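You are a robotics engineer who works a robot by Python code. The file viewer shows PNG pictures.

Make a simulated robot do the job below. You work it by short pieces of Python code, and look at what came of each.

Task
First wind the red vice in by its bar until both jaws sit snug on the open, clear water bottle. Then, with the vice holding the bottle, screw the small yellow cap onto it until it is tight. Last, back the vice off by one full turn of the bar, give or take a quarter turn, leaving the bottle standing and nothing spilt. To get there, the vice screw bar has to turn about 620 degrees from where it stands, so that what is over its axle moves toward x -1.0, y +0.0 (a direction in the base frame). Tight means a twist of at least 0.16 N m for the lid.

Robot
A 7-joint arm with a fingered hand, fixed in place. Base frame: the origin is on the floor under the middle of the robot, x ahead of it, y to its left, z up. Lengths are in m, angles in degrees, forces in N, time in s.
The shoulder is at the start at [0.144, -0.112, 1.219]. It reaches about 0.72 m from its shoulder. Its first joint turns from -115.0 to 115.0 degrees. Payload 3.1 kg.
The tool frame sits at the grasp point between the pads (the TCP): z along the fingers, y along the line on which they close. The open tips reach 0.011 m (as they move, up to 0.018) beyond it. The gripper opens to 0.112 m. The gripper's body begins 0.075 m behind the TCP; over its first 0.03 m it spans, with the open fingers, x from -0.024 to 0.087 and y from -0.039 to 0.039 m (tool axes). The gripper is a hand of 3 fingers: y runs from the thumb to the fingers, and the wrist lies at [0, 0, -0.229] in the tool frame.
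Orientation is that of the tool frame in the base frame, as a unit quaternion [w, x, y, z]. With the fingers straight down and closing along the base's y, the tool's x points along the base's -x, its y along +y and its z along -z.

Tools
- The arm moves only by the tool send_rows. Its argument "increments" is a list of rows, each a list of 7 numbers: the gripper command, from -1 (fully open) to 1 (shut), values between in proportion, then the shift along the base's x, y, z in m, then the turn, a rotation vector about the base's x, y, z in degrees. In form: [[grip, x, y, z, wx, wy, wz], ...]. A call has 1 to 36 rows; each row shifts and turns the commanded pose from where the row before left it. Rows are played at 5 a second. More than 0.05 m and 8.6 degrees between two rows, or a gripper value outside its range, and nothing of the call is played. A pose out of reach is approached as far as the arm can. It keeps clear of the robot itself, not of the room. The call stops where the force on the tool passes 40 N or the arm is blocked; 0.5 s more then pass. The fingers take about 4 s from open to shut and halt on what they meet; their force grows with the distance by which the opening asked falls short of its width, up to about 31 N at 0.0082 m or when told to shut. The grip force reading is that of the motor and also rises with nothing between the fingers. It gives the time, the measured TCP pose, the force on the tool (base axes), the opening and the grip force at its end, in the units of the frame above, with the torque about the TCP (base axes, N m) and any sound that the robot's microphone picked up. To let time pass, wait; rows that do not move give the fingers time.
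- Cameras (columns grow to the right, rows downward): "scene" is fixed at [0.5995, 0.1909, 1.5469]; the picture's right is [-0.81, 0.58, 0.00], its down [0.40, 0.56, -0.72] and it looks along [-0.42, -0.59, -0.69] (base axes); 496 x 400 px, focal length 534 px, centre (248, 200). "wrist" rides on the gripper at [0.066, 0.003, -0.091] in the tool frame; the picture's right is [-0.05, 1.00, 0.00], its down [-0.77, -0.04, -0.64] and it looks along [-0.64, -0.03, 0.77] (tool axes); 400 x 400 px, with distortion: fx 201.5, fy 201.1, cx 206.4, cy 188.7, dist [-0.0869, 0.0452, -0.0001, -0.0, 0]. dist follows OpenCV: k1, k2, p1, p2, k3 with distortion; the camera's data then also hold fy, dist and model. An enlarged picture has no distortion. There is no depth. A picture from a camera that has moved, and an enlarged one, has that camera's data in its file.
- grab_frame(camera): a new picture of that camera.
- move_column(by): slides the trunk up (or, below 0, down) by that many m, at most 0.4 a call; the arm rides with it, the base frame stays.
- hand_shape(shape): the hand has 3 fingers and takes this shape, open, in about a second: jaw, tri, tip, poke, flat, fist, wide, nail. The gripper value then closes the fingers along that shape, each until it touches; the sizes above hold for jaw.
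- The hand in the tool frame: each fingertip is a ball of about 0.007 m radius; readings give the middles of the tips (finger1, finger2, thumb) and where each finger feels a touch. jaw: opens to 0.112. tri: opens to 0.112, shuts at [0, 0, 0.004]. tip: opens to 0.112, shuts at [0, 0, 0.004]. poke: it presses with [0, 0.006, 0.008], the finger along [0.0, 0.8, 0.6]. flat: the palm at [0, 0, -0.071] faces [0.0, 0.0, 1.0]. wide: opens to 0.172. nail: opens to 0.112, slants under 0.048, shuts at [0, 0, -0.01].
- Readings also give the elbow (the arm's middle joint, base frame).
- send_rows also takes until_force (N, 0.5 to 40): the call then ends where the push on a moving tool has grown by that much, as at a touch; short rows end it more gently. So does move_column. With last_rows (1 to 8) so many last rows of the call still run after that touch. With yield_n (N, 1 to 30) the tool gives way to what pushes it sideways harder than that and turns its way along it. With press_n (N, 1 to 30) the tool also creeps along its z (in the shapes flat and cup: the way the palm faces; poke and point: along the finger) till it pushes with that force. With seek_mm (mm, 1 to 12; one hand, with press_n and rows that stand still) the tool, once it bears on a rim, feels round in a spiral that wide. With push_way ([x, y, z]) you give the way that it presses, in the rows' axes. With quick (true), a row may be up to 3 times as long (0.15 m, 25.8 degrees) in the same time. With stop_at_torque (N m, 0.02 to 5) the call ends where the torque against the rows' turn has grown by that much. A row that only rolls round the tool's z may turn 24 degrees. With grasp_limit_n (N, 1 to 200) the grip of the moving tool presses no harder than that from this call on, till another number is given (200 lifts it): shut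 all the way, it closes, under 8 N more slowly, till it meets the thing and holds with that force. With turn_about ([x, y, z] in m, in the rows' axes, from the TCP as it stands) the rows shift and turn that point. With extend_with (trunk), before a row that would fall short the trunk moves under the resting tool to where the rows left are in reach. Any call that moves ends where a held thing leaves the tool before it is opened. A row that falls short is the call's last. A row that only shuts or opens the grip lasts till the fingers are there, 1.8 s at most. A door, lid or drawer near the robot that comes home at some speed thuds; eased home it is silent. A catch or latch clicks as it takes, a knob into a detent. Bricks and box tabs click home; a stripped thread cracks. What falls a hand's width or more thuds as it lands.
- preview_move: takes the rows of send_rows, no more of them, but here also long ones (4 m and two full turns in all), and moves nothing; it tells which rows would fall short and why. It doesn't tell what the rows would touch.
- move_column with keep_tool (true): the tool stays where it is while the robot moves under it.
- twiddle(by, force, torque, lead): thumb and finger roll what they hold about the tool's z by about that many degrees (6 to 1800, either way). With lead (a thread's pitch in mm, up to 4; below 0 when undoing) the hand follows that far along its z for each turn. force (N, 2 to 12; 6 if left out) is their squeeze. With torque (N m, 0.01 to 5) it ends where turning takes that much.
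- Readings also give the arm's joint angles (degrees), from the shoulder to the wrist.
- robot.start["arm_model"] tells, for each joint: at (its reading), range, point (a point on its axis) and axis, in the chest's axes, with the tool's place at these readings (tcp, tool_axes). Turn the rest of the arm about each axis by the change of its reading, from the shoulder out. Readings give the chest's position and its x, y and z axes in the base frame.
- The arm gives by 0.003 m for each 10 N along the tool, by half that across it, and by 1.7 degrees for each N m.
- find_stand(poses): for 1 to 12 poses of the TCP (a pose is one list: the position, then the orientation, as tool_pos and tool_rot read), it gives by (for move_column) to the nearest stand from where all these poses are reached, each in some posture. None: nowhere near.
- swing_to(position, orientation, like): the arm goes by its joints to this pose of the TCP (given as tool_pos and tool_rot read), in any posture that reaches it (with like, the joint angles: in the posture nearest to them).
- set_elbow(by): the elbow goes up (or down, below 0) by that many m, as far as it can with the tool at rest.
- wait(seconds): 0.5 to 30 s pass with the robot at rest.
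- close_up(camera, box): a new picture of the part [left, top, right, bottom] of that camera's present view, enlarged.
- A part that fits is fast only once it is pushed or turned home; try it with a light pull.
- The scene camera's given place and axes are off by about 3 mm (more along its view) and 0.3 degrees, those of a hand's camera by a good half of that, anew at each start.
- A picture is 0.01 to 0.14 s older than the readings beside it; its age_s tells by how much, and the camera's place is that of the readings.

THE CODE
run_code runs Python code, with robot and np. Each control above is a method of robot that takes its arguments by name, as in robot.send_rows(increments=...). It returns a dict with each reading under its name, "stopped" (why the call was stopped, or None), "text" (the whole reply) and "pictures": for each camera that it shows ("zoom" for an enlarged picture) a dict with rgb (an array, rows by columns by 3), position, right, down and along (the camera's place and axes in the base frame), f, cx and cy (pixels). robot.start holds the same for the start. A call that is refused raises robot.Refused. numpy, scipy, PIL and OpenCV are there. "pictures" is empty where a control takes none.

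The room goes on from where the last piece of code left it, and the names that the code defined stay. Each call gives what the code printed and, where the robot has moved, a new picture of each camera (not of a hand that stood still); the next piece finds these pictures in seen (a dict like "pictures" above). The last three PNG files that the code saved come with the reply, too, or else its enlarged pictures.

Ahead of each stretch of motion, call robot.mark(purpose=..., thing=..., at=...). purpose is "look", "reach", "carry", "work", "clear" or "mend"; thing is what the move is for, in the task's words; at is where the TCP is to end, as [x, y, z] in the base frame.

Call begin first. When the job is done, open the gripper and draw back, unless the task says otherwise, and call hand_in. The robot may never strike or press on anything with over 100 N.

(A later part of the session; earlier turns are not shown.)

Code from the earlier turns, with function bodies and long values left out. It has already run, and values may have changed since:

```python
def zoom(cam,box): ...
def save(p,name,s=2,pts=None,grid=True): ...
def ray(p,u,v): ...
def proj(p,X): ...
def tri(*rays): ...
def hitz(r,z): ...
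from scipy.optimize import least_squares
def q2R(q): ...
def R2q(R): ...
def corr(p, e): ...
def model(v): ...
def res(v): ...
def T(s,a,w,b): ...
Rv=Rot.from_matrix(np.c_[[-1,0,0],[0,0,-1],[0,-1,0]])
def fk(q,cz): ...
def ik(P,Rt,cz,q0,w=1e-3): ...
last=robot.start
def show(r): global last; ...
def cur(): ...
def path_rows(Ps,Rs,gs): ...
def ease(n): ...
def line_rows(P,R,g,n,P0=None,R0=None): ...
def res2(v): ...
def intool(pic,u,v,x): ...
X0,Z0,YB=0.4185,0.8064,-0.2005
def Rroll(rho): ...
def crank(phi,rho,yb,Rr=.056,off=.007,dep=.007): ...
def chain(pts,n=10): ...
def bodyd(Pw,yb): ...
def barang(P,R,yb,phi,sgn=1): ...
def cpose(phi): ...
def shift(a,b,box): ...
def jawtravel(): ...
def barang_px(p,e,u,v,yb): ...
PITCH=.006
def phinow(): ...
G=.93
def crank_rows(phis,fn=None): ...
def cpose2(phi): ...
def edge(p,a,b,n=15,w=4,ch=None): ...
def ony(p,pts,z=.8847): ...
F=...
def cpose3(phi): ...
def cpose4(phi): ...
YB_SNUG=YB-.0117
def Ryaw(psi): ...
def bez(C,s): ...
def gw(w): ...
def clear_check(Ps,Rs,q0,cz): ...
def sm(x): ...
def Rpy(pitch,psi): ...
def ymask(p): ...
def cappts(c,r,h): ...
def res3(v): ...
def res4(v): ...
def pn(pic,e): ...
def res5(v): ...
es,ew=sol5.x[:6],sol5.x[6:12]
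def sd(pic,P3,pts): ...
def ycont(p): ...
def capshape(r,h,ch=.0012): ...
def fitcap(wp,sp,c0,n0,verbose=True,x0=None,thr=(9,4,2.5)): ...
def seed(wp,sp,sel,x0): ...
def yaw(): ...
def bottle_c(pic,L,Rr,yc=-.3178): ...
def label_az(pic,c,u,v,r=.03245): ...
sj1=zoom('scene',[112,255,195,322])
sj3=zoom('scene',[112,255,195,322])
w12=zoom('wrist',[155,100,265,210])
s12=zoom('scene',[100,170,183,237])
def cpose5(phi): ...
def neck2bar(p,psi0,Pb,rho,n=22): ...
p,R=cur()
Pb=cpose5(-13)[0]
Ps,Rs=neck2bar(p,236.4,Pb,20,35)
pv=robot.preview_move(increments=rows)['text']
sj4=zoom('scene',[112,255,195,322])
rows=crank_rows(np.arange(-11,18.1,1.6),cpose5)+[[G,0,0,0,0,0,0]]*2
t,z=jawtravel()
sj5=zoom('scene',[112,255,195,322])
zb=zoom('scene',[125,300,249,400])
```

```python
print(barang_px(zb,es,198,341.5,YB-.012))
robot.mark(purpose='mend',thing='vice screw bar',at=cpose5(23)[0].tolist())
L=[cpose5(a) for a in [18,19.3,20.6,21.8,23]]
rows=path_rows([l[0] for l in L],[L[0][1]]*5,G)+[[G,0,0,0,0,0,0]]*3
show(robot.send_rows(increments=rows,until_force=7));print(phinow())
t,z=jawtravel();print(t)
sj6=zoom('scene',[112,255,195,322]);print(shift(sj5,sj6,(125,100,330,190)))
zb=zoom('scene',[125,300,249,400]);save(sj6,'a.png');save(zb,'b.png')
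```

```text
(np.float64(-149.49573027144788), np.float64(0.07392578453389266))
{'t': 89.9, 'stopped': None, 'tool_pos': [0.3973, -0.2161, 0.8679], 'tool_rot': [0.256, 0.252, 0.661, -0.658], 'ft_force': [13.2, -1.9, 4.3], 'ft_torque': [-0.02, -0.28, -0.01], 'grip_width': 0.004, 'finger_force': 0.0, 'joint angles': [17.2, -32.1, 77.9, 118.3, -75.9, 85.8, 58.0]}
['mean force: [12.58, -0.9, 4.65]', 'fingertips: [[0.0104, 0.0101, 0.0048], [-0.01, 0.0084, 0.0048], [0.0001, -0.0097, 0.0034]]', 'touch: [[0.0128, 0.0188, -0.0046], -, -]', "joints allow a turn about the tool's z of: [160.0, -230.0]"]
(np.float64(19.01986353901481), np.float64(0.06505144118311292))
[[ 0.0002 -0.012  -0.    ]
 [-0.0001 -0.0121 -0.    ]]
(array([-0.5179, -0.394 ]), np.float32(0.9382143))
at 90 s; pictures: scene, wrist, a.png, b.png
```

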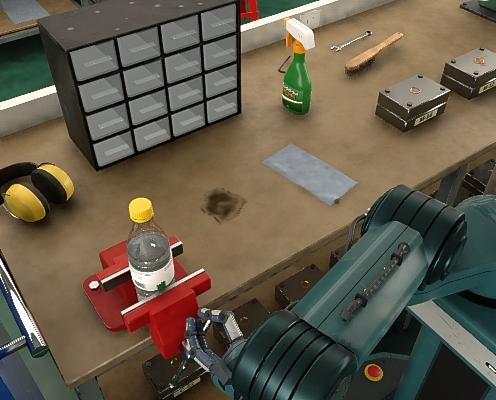

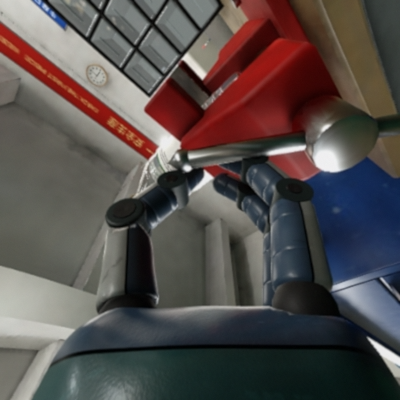

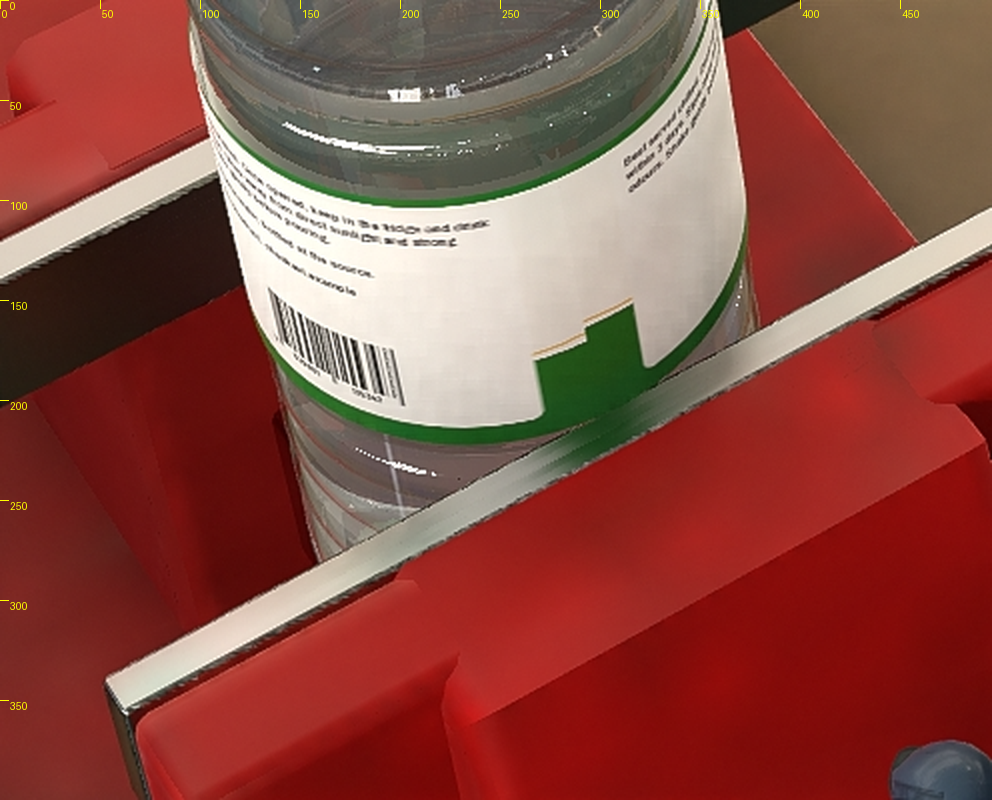

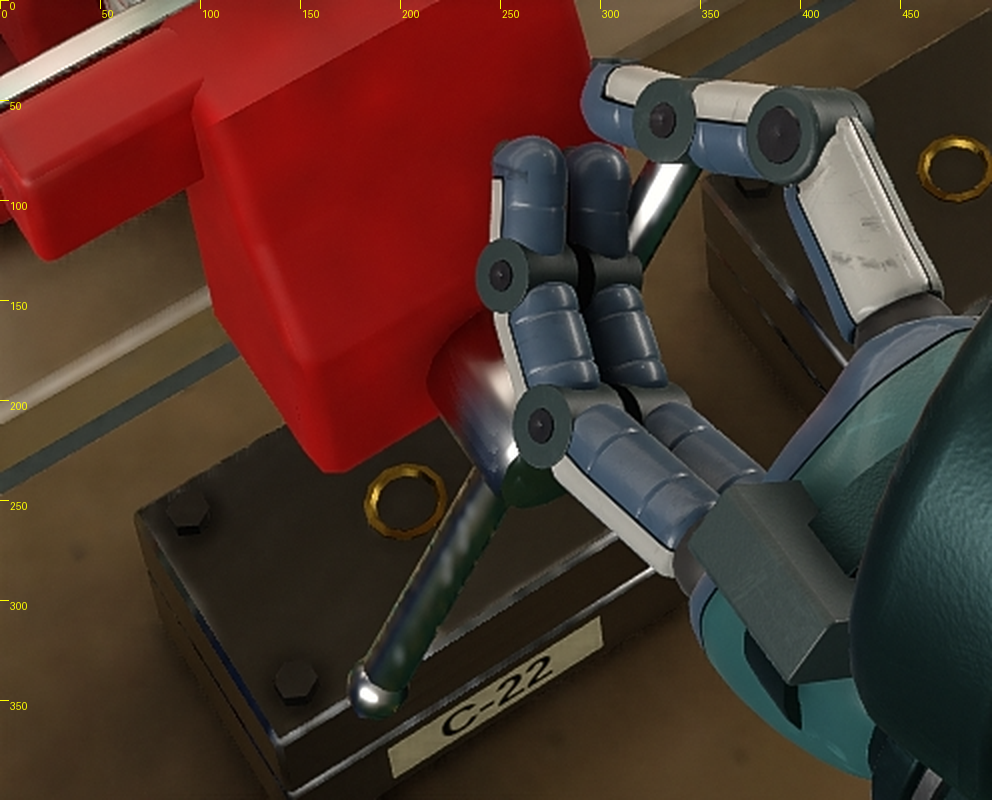

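```python
print(barang_px(zb,es,189,344.5,YB-.012));zb_snug2=zb
p,R=cur();rho=np.degrees((Rv.inv()*R).as_rotvec()[2])
Pc=np.array([.4183,-.3178,1.0358])
Pb=p+np.array([.005,.003,.0035])
u=np.linspace(0,1,25)
C=[Pb,Pb+[0,.08,0],[Pb[0],-.10,.89],[Pb[0],-.11,1.05],Pc+[0,.03,.10],Pc+[0,0,.08],Pc+[0,0,.018]]
Ps=[p]+[bez(C,sm(k)) for k in u]+[Pc+[0,0,.009],Pc+[0,0,.003],Pc]
Rs=[R]+[Rpy(-90+90*sm((k-.1)/.75),rho) for k in u]+[Ryaw(rho)]*3
rows=path_rows(Ps,Rs,[G]*6+[gw(.048)]*30)
rows[0][1]+=.0025;rows[0][3]+=.001
print(np.linalg.norm(np.array(rows)[:,1:4],axis=1).max(),np.linalg.norm(np.array(rows)[:,4:],axis=1).max());print(np.array(Ps)[-10:])
pv=robot.preview_move(increments=rows)['text'];print(pv)
if pv.startswith('every'):
    robot.mark(purpose='reach',thing='small yellow cap',at=Pc.tolist())
    show(robot.send_rows(increments=rows[:-3]))
    zb=zoom('scene',[125,300,249,400]);print(shift(zb_snug2,zb,(172,320,215,362)))
    w13=zoom('wrist',[150,95,270,215]);s13=zoom('scene',[100,170,183,237]);sj7=zoom('scene',[112,255,195,322])
    save(zb,'a.png');save(w13,'b.png');save(s13,'c.png')
```

```text
(np.float64(-146.17099535322583), np.float64(0.0743684593024402))
0.02916296723555904 6.245679012345685
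[[ 0.4167 -0.2888  1.0953]
 [ 0.4174 -0.3003  1.093 ]
 [ 0.4179 -0.3084  1.0875]
 [ 0.4181 -0.3135  1.0799]
 [ 0.4183 -0.3163  1.0711]
 [ 0.4183 -0.3175  1.0621]
 [ 0.4183 -0.3178  1.0538]
 [ 0.4183 -0.3178  1.0448]
 [ 0.4183 -0.3178  1.0388]
 [ 0.4183 -0.3178  1.0358]]
every row is in reach
fingertips at the last pose, as now bent (base frame): [[0.416, -0.305, 1.031], [0.431, -0.319, 1.03], [0.411, -0.326, 1.033]]
{'t': 95.9, 'stopped': None, 'tool_pos': [0.4165, -0.3196, 1.0551], 'tool_rot': [-0.003, 0.352, 0.936, -0.001], 'ft_force': [0.7, -0.3, 0.0], 'ft_torque': [-0.04, 0.0, -0.01], 'grip_width': 0.0476, 'finger_force': 0.1, 'joint angles': [49.9, -11.5, 19.8, 80.4, -0.1, 80.2, -87.1]}
['fingertips: [[0.0093, 0.0302, 0.0041], [-0.0105, 0.0308, 0.0056], [0.0001, -0.0322, 0.0039]]', "joints allow a turn about the tool's z of: [270.0, -90.0]"]
(array([-0.4358,  0.1901]), np.float32(0.9569934))
at 96 s; pictures: scene, wrist, a.png, b.png, c.png
```

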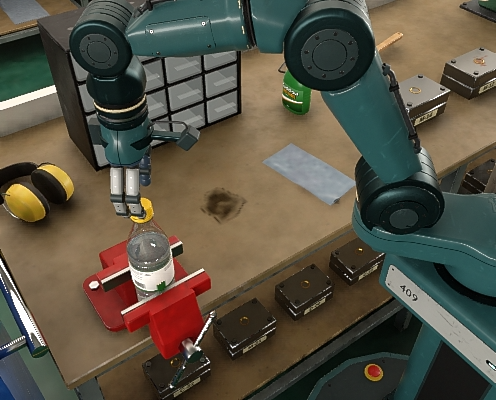

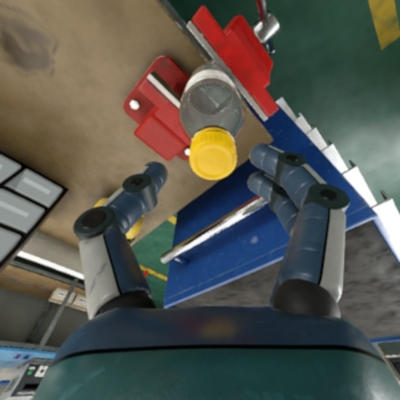

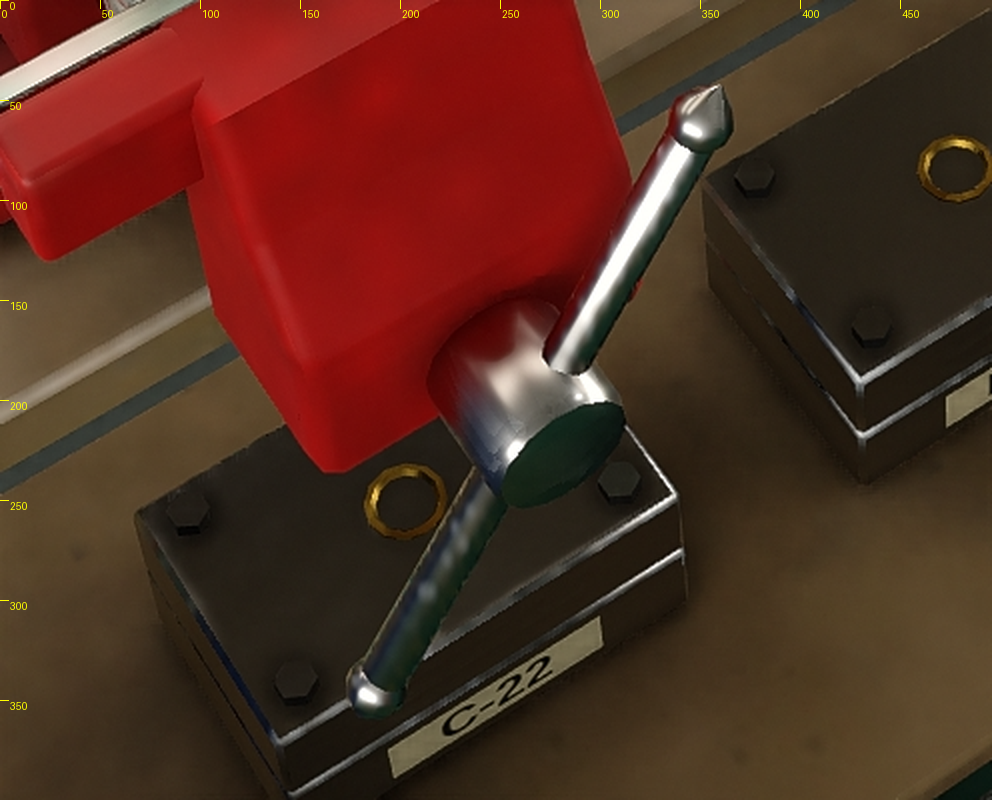

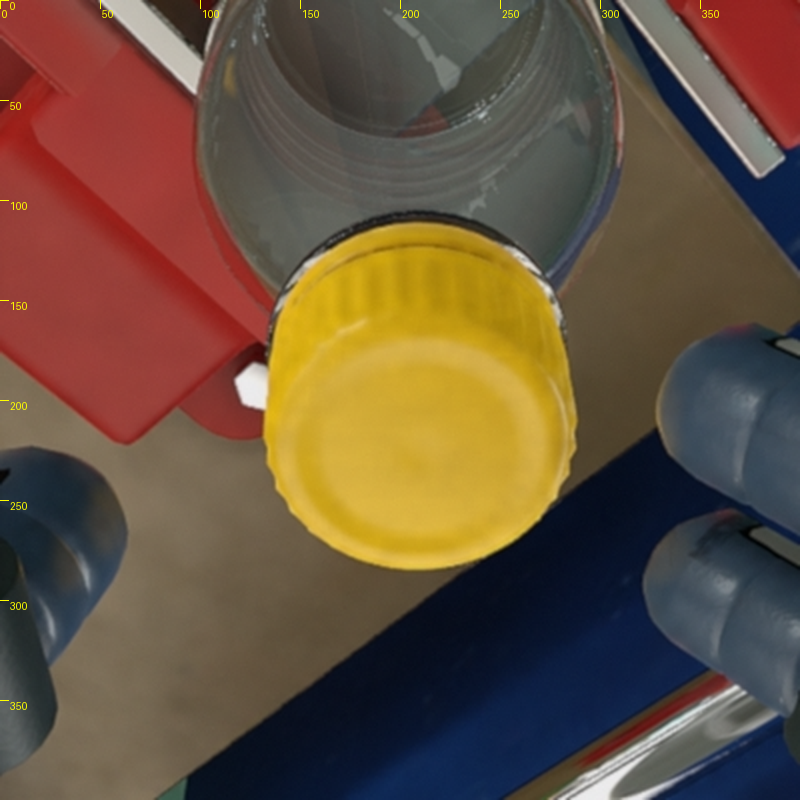

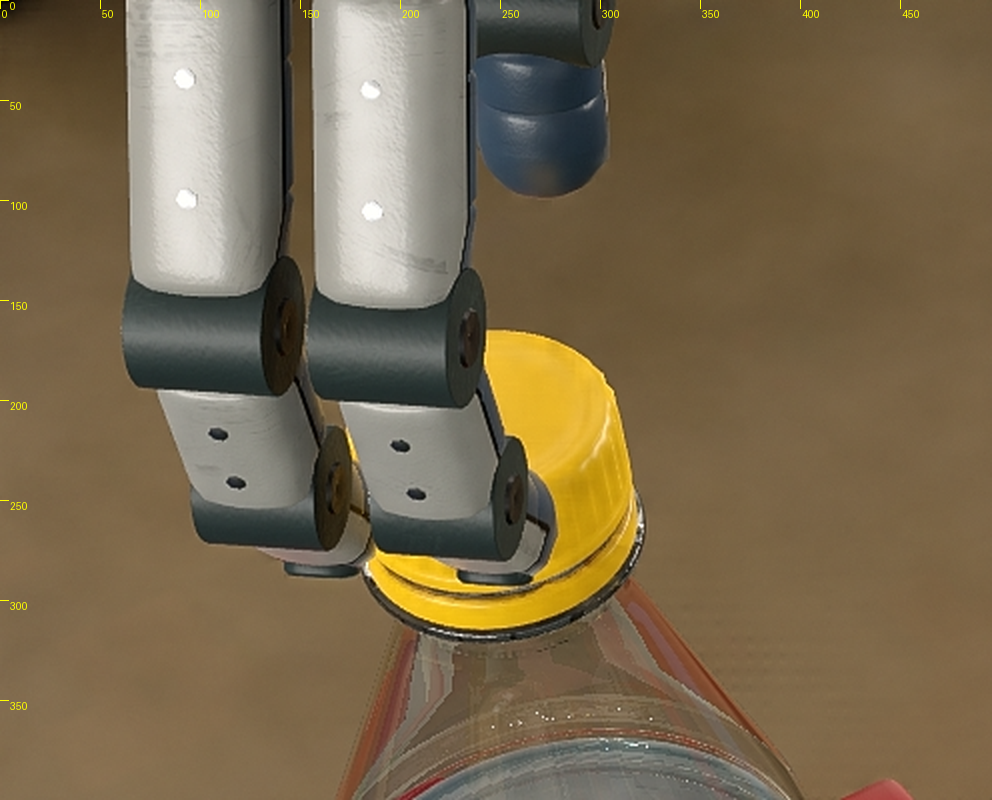

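```python
def capxy(pic,pts,z=1.0235):
    W=corr(pic,ew);pts=np.array(pts,float)/2
    return least_squares(lambda v:sd(W,np.r_[v,z]+capshape(.0156,.0129),pts),[.418,-.317],x_scale=1e-3).x
c12=capxy(w12,[(215,520),(602,520),(410,685),(280,638),(540,642)]);c13=capxy(w13,[(264,420),(577,420),(420,570),(320,533),(520,533)])
R12=q2R([0.003,0.881,-0.472,-0.001]);rel=R12.inv().apply(np.r_[c12,1.033]-[.4189,-.315,1.0369]);print(c12,c13,rel)
p,R=cur();Rt=Ryaw(41.5)
tgt=np.r_[c13,1.0358]-Rt.apply([rel[0]-.0005,rel[1],0]);print(tgt)
if np.linalg.norm(tgt[:2]-[.4183,-.3178])<.004:
    show(robot.send_rows(increments=line_rows(tgt,Rt,gw(.042),4)))
    show(robot.send_rows(increments=[[1,0,0,0,0,0,0]]*2,grasp_limit_n=22))
    w14=zoom('wrist',[155,100,265,210]);s14=zoom('scene',[100,170,183,237]);save(w14,'a.png');save(s14,'b.png')
```

```text
[ 0.4186 -0.3168] [ 0.4176 -0.3202] [0.0013 0.0012 0.0039]
[ 0.4174 -0.3216  1.0358]
{'t': 97.1, 'stopped': None, 'tool_pos': [0.4187, -0.3201, 1.0336], 'tool_rot': [-0.001, 0.357, 0.934, -0.001], 'ft_force': [-0.1, 0.0, 0.0], 'ft_torque': [-0.01, 0.02, -0.05], 'grip_width': 0.0423, 'finger_force': 0.1, 'joint angles': [50.2, -11.8, 20.5, 84.3, -0.1, 75.1, -86.6]}
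['fingertips: [[0.0098, 0.0274, 0.004], [-0.0104, 0.0273, 0.0038], [0.0001, -0.0295, 0.0027]]', "joints allow a turn about the tool's z of: [270.0, -90.0]"]
{'t': 98.6, 'stopped': None, 'tool_pos': [0.4191, -0.3204, 1.0334], 'tool_rot': [0.0, 0.357, 0.934, -0.001], 'ft_force': [0.2, 1.4, 0.1], 'ft_torque': [0.0, 0.01, -0.03], 'grip_width': 0.0258, 'finger_force': 14.6, 'joint angles': [50.2, -11.8, 20.6, 84.2, -0.1, 75.1, -86.6]}
['mean force: [0.16, 0.45, 0.16]', 'fingertips: [[0.0105, 0.0219, 0.0041], [-0.01, 0.0189, 0.0036], [0.0003, -0.0178, 0.0025]]', 'touch: [[0.0082, 0.018, 0.0042], [-0.0074, 0.0159, 0.0044], [0.0003, -0.0126, 0.0041]]', "joints allow a turn about the tool's z of: [270.0, -90.0]"]
at 99 s; pictures: scene, wrist, a.png, b.png
```

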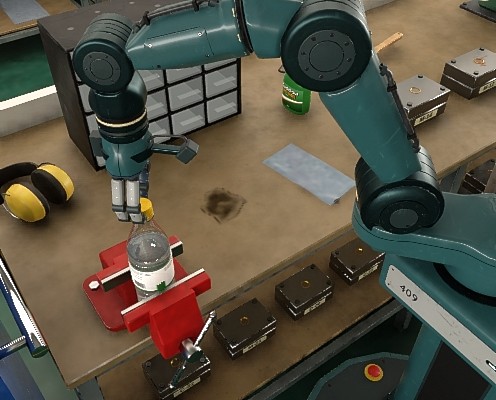

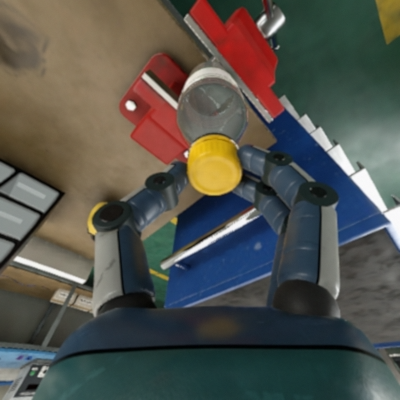

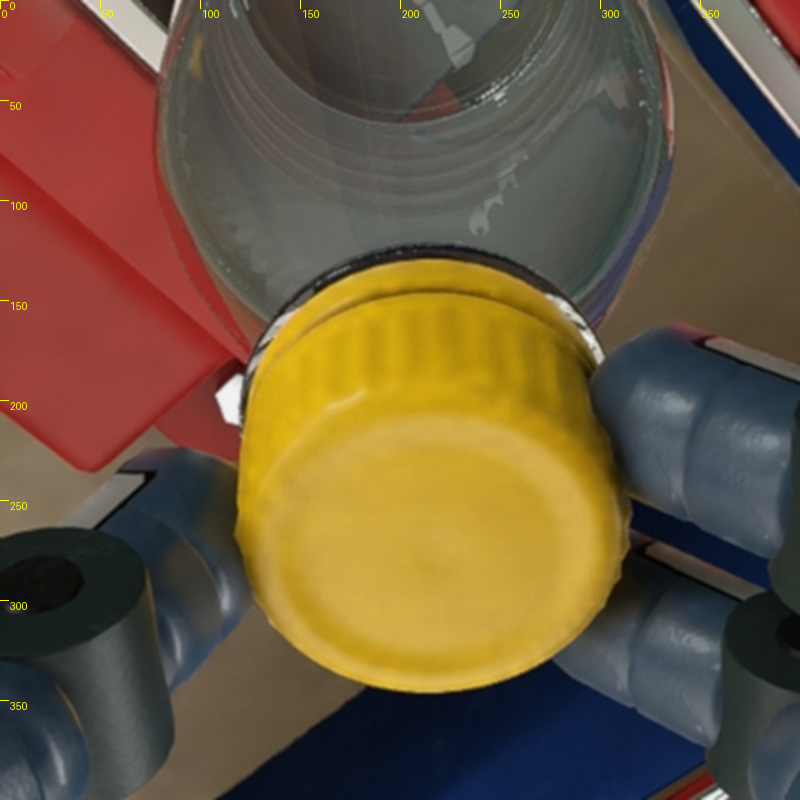

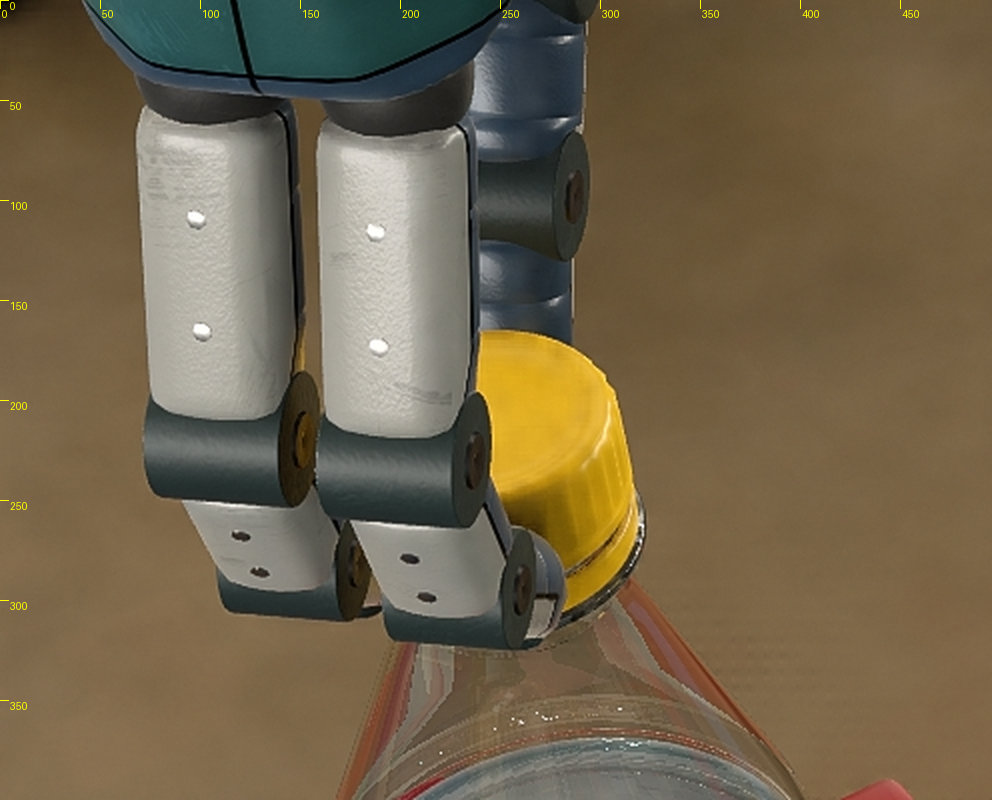

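```python
p,R=cur();y0=yaw()
robot.mark(purpose='work',thing='small yellow cap',at=p.tolist())
show(robot.send_rows(increments=[[1,0,0,-.00002,0,0,-2.5]]*20,stop_at_torque=.28,turn_about=R.apply([.0023,.003,0]).tolist()));print(yaw()-y0)
sj8=zoom('scene',[112,255,195,322]);print(shift(sj7,sj8,(255,140,335,200)))
w15=zoom('wrist',[155,100,265,210]);s15=zoom('scene',[100,170,183,237]);save(w15,'a.png');save(s15,'b.png');save(sj8,'c.png')
```

```text
{'t': 101.1, 'stopped': 'stopped in row 7: the torque grew by the amount asked; the commanded pose is now the measured one', 'tool_pos': [0.4171, -0.3205, 1.034], 'tool_rot': [-0.002, 0.459, 0.888, 0.0], 'ft_force': [1.9, -0.5, -0.4], 'ft_torque': [0.06, -0.02, 0.25], 'grip_width': 0.0256, 'finger_force': 21.6, 'joint angles': [48.6, -9.3, 20.2, 84.9, -0.1, 75.1, -74.5]}
['fingertips: [[0.0097, 0.0215, 0.0038], [-0.01, 0.0177, 0.0038], [0.0, -0.0163, 0.0041]]', 'touch: [[0.0084, 0.018, 0.0043], [-0.0071, 0.0147, 0.0039], [-0.0006, -0.0123, 0.0014]]', "joints allow a turn about the tool's z of: [260.0, -100.0]", 'stopped in row 7: the torque grew by the amount asked; the commanded pose is now the measured one']
12.831680712128595
(array([-0.2968,  0.0515]), np.float32(0.994595))
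at 101 s; pictures: scene, wrist, a.png, b.png, c.png
```

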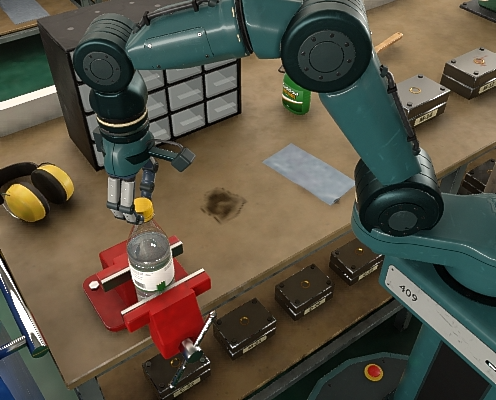

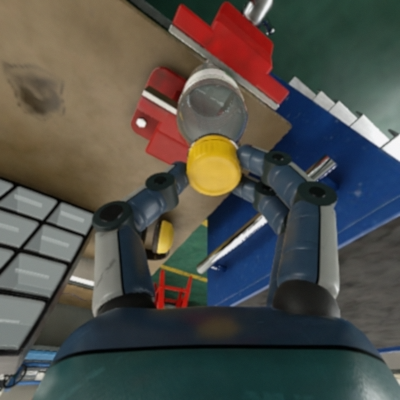

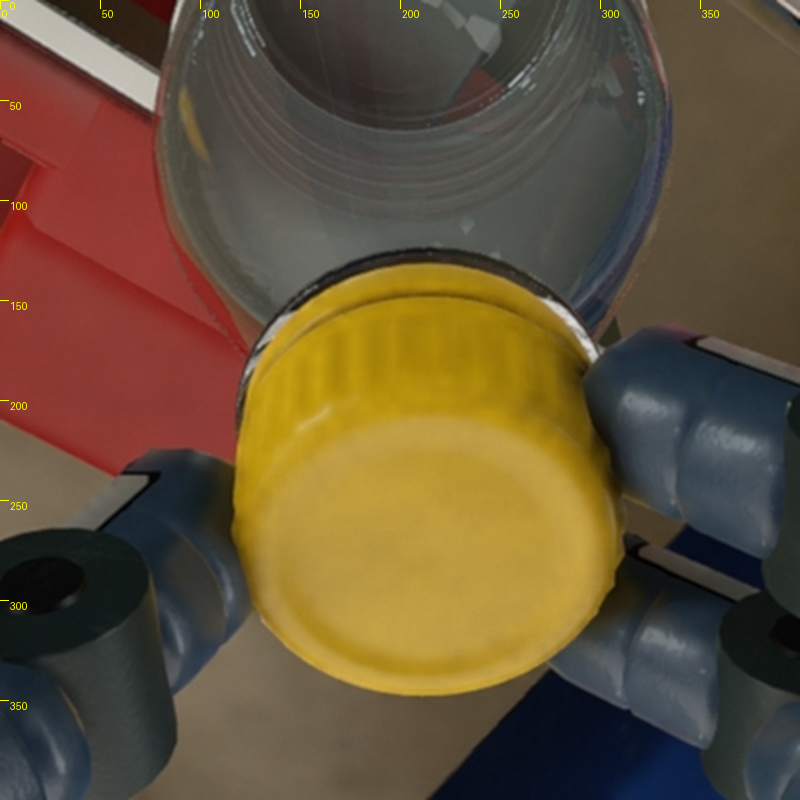

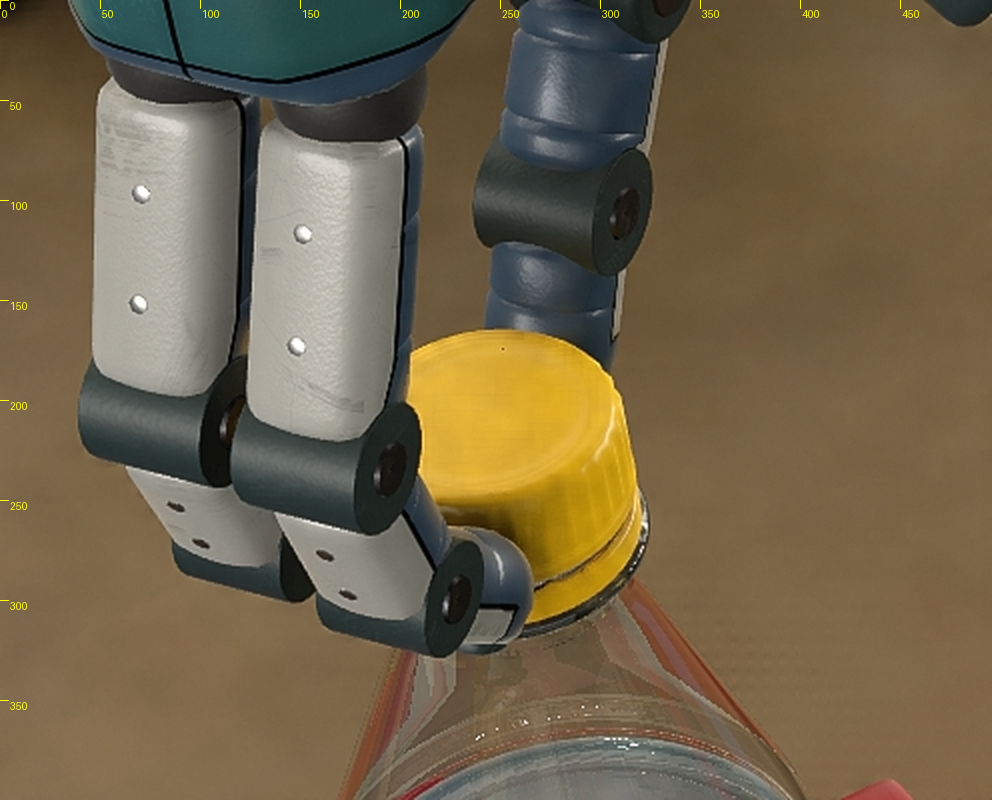

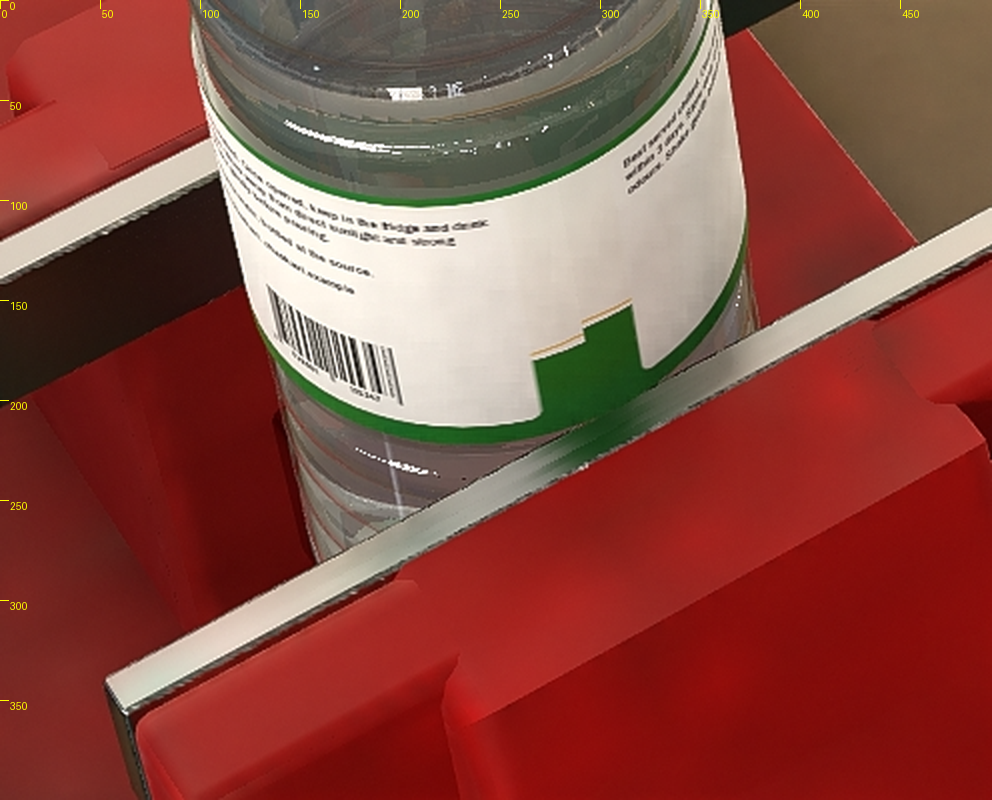

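```python
TH2=34.2;YB2=YB-.0121
def cpose6(phi): return crank(phi,np.interp(phi,[-330,60],[10,36]),YB2+PITCH*max(56-phi,0)/360,np.interp(phi,[0,40],[.0555,.062]),0,.005)
for phi in [72,64,56,48]+list(range(40,-345,-15)):
    P,R=cpose6(phi); yb=YB2+PITCH*max(56-phi,0)/360;Pw=P+R.apply(F)
    hub=np.min(np.hypot(np.maximum(np.hypot(Pw[:,0]-X0,Pw[:,2]-Z0)-.015,0),np.maximum(Pw[:,1]-yb-.0113,0)))-.008
    print(phi,np.round(barang(P,R,yb,phi,-1),3),round(bodyd(Pw,yb),4),round(hub,4))
```

```text
72 [55.25   0.075  2.   ] 0.0069 0.013
64 [46.     0.042  1.   ] 0.0051 0.0116
56 [35.     0.041  1.   ] 0.0059 0.0112
48 [23.75   0.039  1.   ] 0.0087 0.0116
40 [12.75   0.039  1.   ] 0.0078 0.0128
25 [-8.75  0.04  1.  ] 0.0091 0.0099
10 [-27.75    0.043   1.   ] 0.0102 0.0066
-5 [-43.75    0.047   1.   ] 0.0098 0.0071
-20 [-57.      0.053   1.   ] 0.0084 0.0115
-35 [-73.75    0.039   0.   ] 0.0056 0.0172
-50 [-89.25    0.045   0.   ] 0.0037 0.0214
-65 [-103.       0.051    0.   ] 0.0073 0.024
-80 [-115.5      0.057    0.   ] 0.0103 0.0271
-95 [-127.5      0.061    0.   ] 0.0106 0.0248
-110 [-139.       0.065    0.   ] 0.0088 0.0185
-125 [-150.5      0.067    0.   ] 0.0056 0.0124
-140 [-161.75     0.069    0.   ] 0.0113 0.0077
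-155 [-173.5     0.07    0.  ] 0.0177 0.0055
-170 [-194.25     0.034    2.   ] 0.0212 0.0063
-185 [-215.25     0.035    2.   ] 0.0216 0.01
-200 [-233.75    0.04    2.  ] 0.019 0.0155
-215 [-250.       0.045    2.   ] 0.0135 0.0219
-230 [-264.5     0.05    2.  ] 0.0091 0.028
-245 [-277.75     0.055    2.   ] 0.0088 0.0254
-260 [-290.25     0.061    2.   ] 0.0053 0.0226
-275 [-302.       0.064    2.   ] 0.0057 0.0196
-290 [-313.75     0.068    2.   ] 0.0043 0.0141
-305 [-325.25    0.07    2.  ] 0.0035 0.0089
-320 [-340.5      0.035    1.   ] 0.0068 0.0057
-335 [-363.       0.032    1.   ] 0.0086 0.0054
at 101 s; pictures: none, as the robot has not moved
```

```python
p,R=cur()
robot.mark(purpose='clear',thing='small yellow cap',at=p.tolist())
show(robot.send_rows(increments=[[gw(.048),0,0,0,0,0,0]]))
p,R=cur();Pb=cpose6(64)[0]+[0,.0005,0]
Ps,Rs=neck2bar(p,yaw(),Pb,36,27);Rs[0]=R
rows=path_rows(Ps,Rs,[gw(.048)]*5+[G]*30)
print(np.linalg.norm(np.array(rows)[:,1:4],axis=1).max(),np.linalg.norm(np.array(rows)[:,4:],axis=1).max())
pv=robot.preview_move(increments=rows)['text'];print(pv)
if pv.startswith('every') and last['grip_width']>.043:
    robot.mark(purpose='reach',thing='vice screw bar',at=Pb.tolist())
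    show(robot.send_rows(increments=rows));print(Pb,phinow())
    zb=zoom('scene',[125,300,249,400]);save(zb,'a.png');print(shift(zb_snug2,zb,(172,320,215,362)))
    s16=zoom('scene',[100,170,183,237]);save(s16,'b.png')
```

```text
{'t': 102.3, 'stopped': None, 'tool_pos': [0.4158, -0.3212, 1.034], 'tool_rot': [-0.003, 0.463, 0.886, 0.0], 'ft_force': [-0.2, 0.7, -0.3], 'ft_torque': [0.0, -0.01, 0.0], 'grip_width': 0.0483, 'finger_force': 0.1, 'joint angles': [48.4, -9.2, 20.2, 84.8, -0.2, 75.1, -73.9]}
['mean force: [0.86, -0.19, 0.13]', 'fingertips: [[0.0105, 0.0311, 0.0042], [-0.0111, 0.0315, 0.004], [-0.0002, -0.0311, 0.0034]]', "joints allow a turn about the tool's z of: [260.0, -100.0]"]
0.026592798406339734 5.618036361951655
every row is in reach
fingertips at the last pose, as now bent (base frame): [[0.374, -0.221, 0.803], [0.39, -0.221, 0.815], [0.346, -0.22, 0.859]]
{'t': 108.7, 'stopped': None, 'tool_pos': [0.3643, -0.217, 0.8343], 'tool_rot': [-0.221, -0.219, -0.671, 0.673], 'ft_force': [0.2, 0.1, 0.1], 'ft_torque': [0.02, -0.02, 0.0], 'grip_width': 0.0048, 'finger_force': 0.0, 'joint angles': [26.6, -49.2, 86.8, 112.9, -68.7, 82.8, 54.6]}
['fingertips: [[0.0099, 0.008, 0.004], [-0.0098, 0.0091, 0.0044], [0.0001, -0.0095, 0.003]]', "joints allow a turn about the tool's z of: [160.0, -230.0]"]
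[ 0.3628 -0.2171  0.8336] (np.float64(62.76239536202267), np.float64(0.06095941272682996))
(array([-0.4135,  0.2312]), np.float32(0.95548457))
at 109 s; pictures: scene, wrist, a.png, b.png
```

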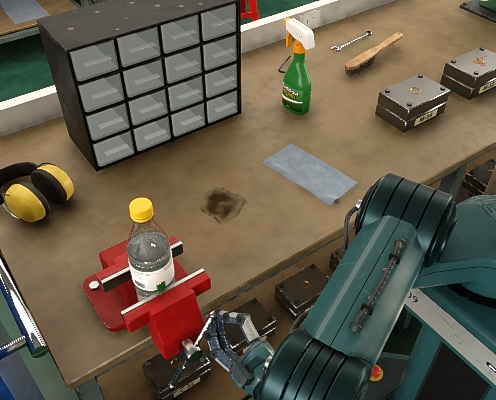

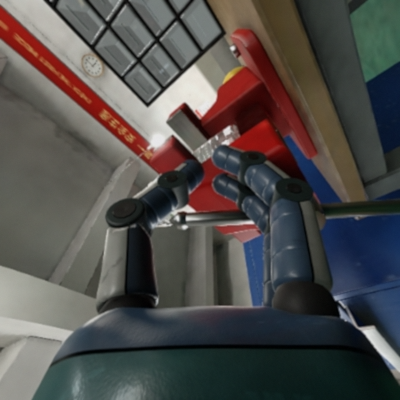

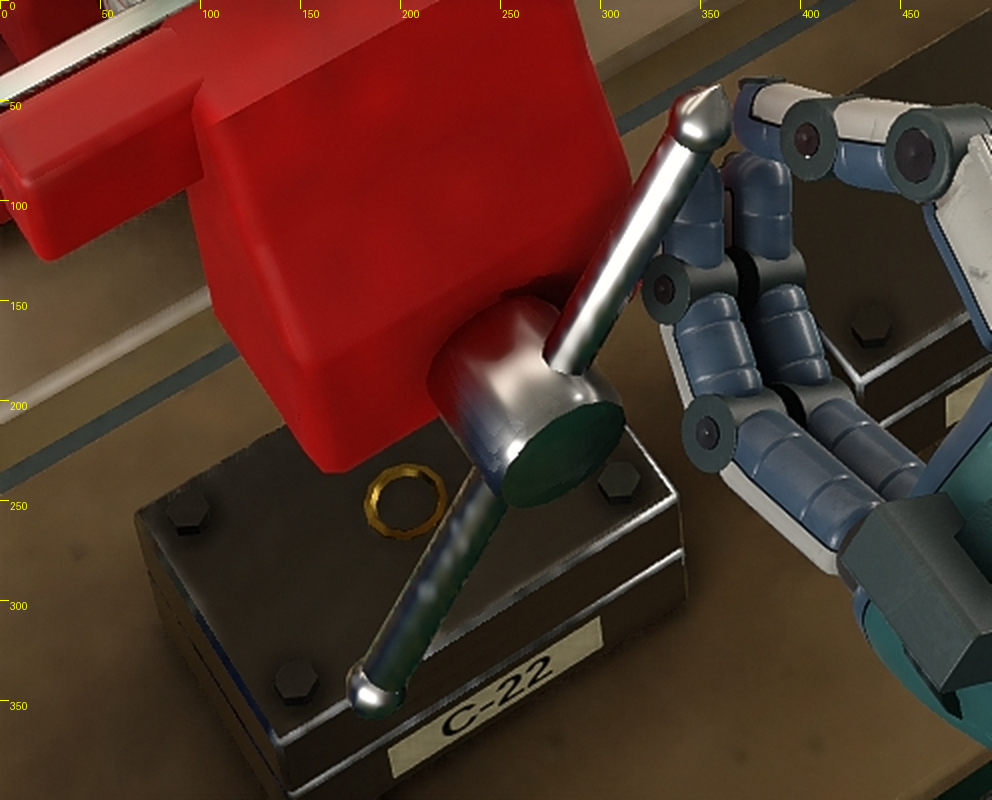

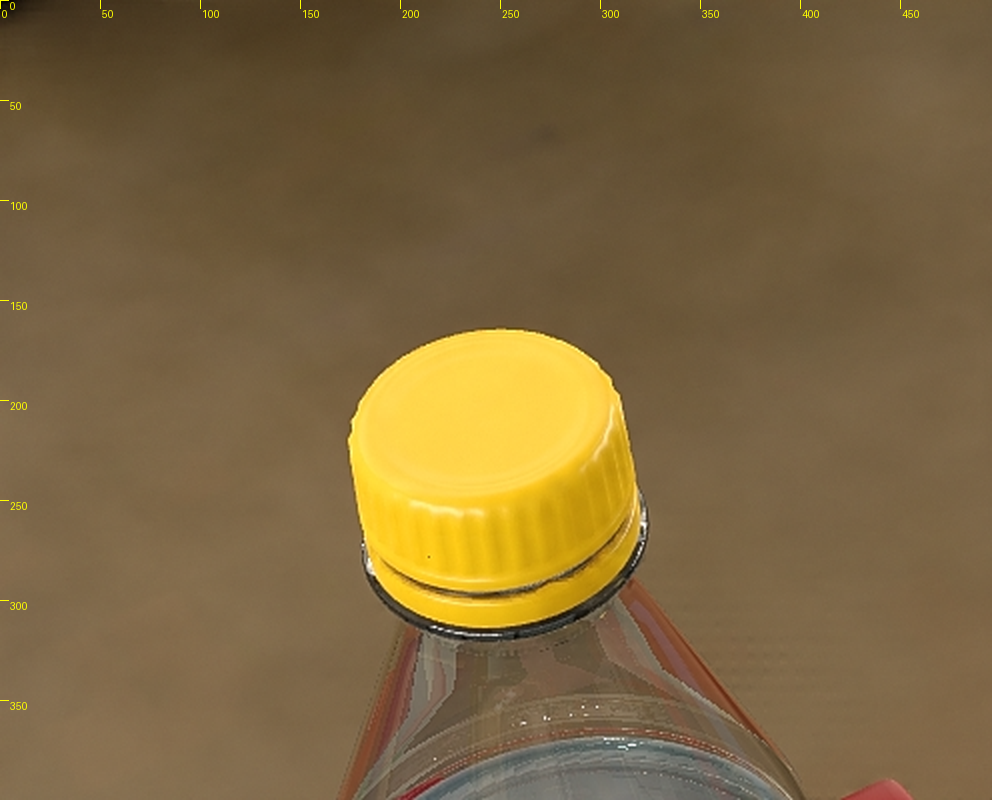

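```python
phis=[60,56.5,52.5,47,39,29]+list(np.linspace(29,-318,30)[1:])+[-325]
robot.mark(purpose='work',thing='vice screw bar',at=cpose6(-325)[0].tolist())
rows=crank_rows(phis,cpose6);print(len(rows))
show(robot.send_rows(increments=rows));print(phinow())
t,z=jawtravel();print(t)
zb=zoom('scene',[125,300,249,400]);save(z,'a.png');save(zb,'b.png')
```

```text
36
{'t': 116.4, 'stopped': None, 'tool_pos': [0.3855, -0.2111, 0.8519], 'tool_rot': [0.062, 0.061, 0.705, -0.704], 'ft_force': [-1.0, 0.1, -0.3], 'ft_torque': [0.03, 0.04, 0.01], 'grip_width': 0.0043, 'finger_force': 0.0, 'joint angles': [19.5, -37.8, 81.8, 115.5, -72.5, 84.5, 26.5]}
['fingertips: [[0.0099, 0.008, 0.004], [-0.01, 0.0092, 0.0047], [0.0003, -0.0108, 0.0033]]', 'touch: [-, [-0.0143, 0.0177, -0.0047], -]', "joints allow a turn about the tool's z of: [200.0, -200.0]"]
(np.float64(35.95242800009928), np.float64(0.05620720594372217))
[[-0.0001 -0.0059 -0.    ]
 [-0.0002 -0.0058  0.    ]]
at 116 s; pictures: scene, wrist, a.png, b.png
```

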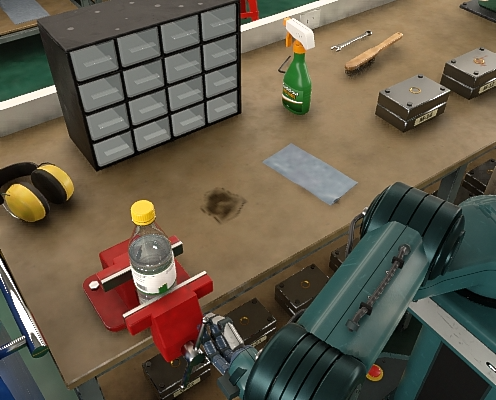

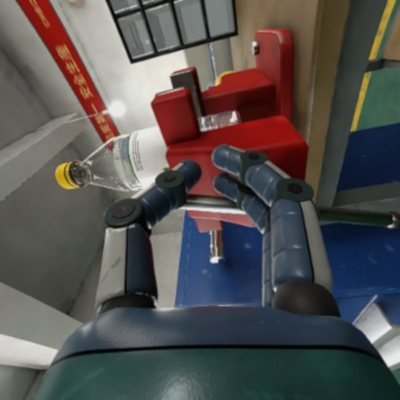

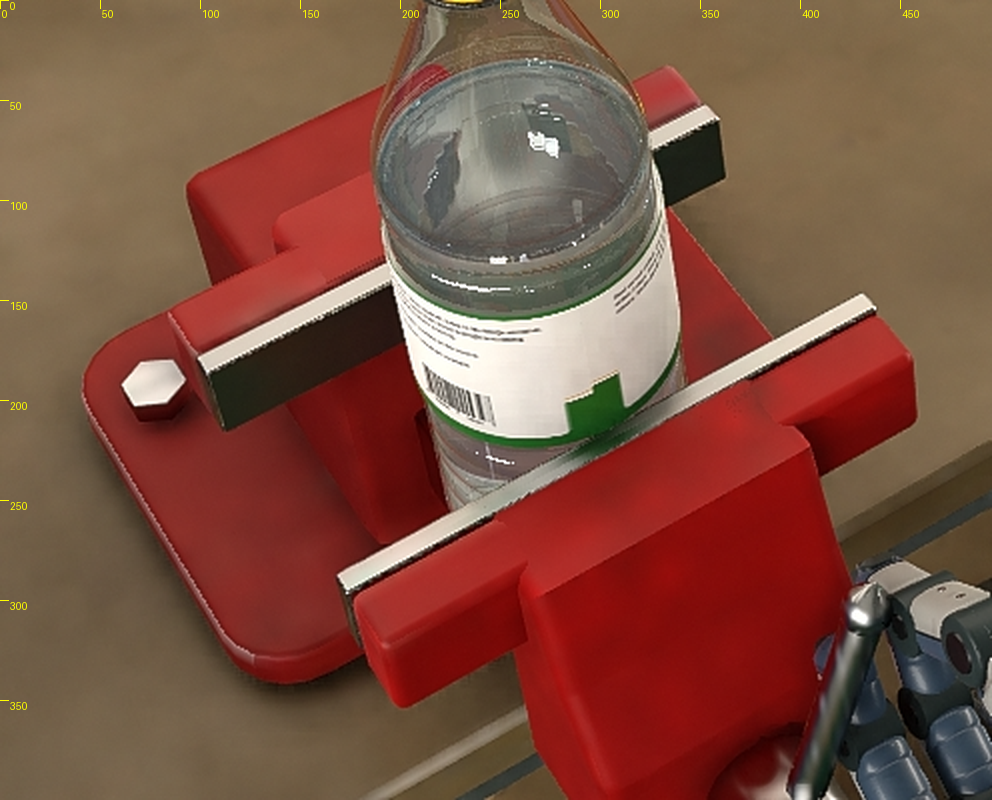

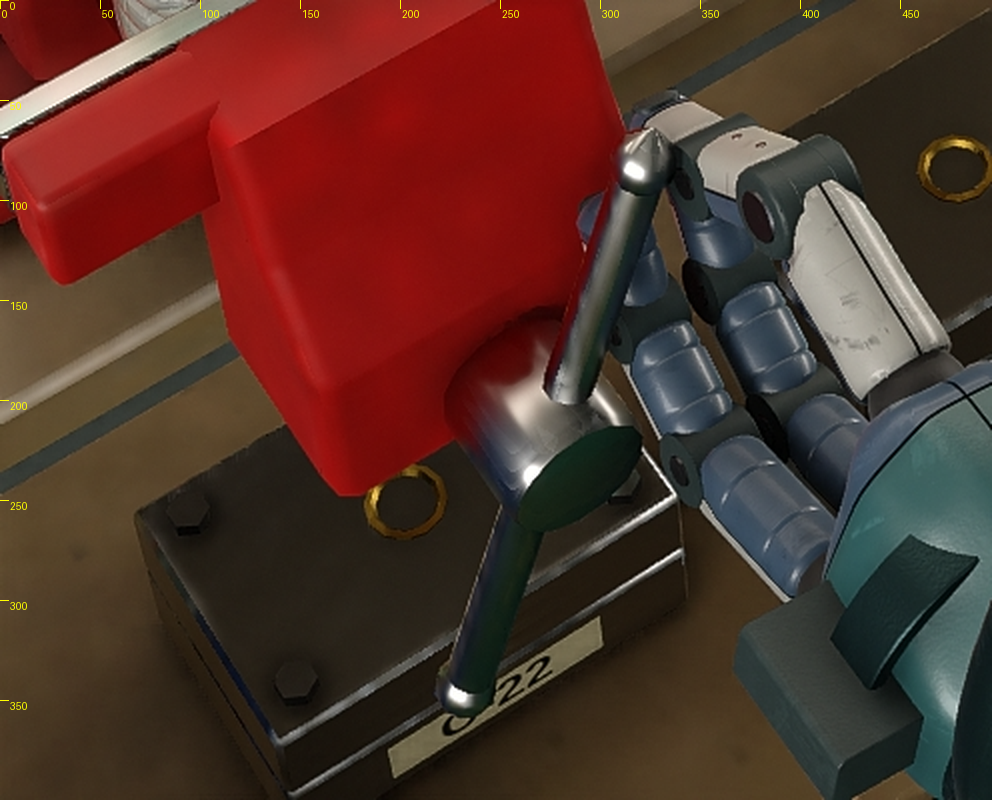

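```python
print(barang_px(zb,es,322,82,YB-.0059),barang_px(zb,es,232,344,YB-.0059))
robot.mark(purpose='work',thing='vice screw bar',at=cpose6(-334)[0].tolist())
show(robot.send_rows(increments=crank_rows([-329,-334],cpose6)))
p,R=cur();Pe=np.array([.385,-.10,.90])
Ps=[p,p+[-.003,.004,-.001],p+[-.004,.016,-.001]]+[bez([p+[-.004,.016,-.001],p+[-.005,.07,0],Pe],sm(k)) for k in np.linspace(0,1,13)[1:]]
robot.mark(purpose='clear',thing='vice screw bar',at=Pe.tolist())
show(robot.send_rows(increments=path_rows(Ps,[R]*len(Ps),[G]*4+[-1]*20)+[[-1,0,0,0,0,0,0]]))
t,z=jawtravel();print(t)
zb=zoom('scene',[125,300,249,400]);save(zb,'a.png');save(zoom('scene',[40,185,260,400]),'b.png')
```

```text
(np.float64(19.612139144162516), np.float64(0.07585843245419158)) (np.float64(-159.3702329499248), np.float64(0.07379275772561386))
{'t': 117.3, 'stopped': None, 'tool_pos': [0.3948, -0.2101, 0.8566], 'tool_rot': [-0.061, -0.059, -0.705, 0.705], 'ft_force': [-2.6, 0.2, -0.1], 'ft_torque': [0.0, 0.1, 0.04], 'grip_width': 0.0045, 'finger_force': 0.1, 'joint angles': [19.5, -37.2, 80.5, 114.5, -73.1, 85.4, 24.1]}
['fingertips: [[0.0105, 0.009, 0.0049], [-0.0102, 0.009, 0.0046], [0.0002, -0.0082, 0.0024]]', 'touch: [-, [-0.0148, 0.024, -0.006], -]', "joints allow a turn about the tool's z of: [200.0, -200.0]"]
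{'t': 120.6, 'stopped': None, 'tool_pos': [0.3843, -0.1008, 0.8979], 'tool_rot': [0.062, 0.06, 0.705, -0.704], 'ft_force': [-0.9, 0.4, 0.7], 'ft_torque': [-0.02, -0.01, 0.02], 'grip_width': 0.1114, 'finger_force': 0.1, 'joint angles': [3.5, -40.0, 69.8, 119.8, -54.0, 84.2, 17.7]}
['fingertips: [[0.01, 0.061, 0.0052], [-0.01, 0.0638, 0.0042], [-0.0002, -0.0629, 0.0033]]', "joints allow a turn about the tool's z of: [190.0, -190.0]"]
[[ 0.0003 -0.0055 -0.    ]
 [-0.0006 -0.0055 -0.    ]]
at 121 s; pictures: scene, wrist, a.png, b.png
```

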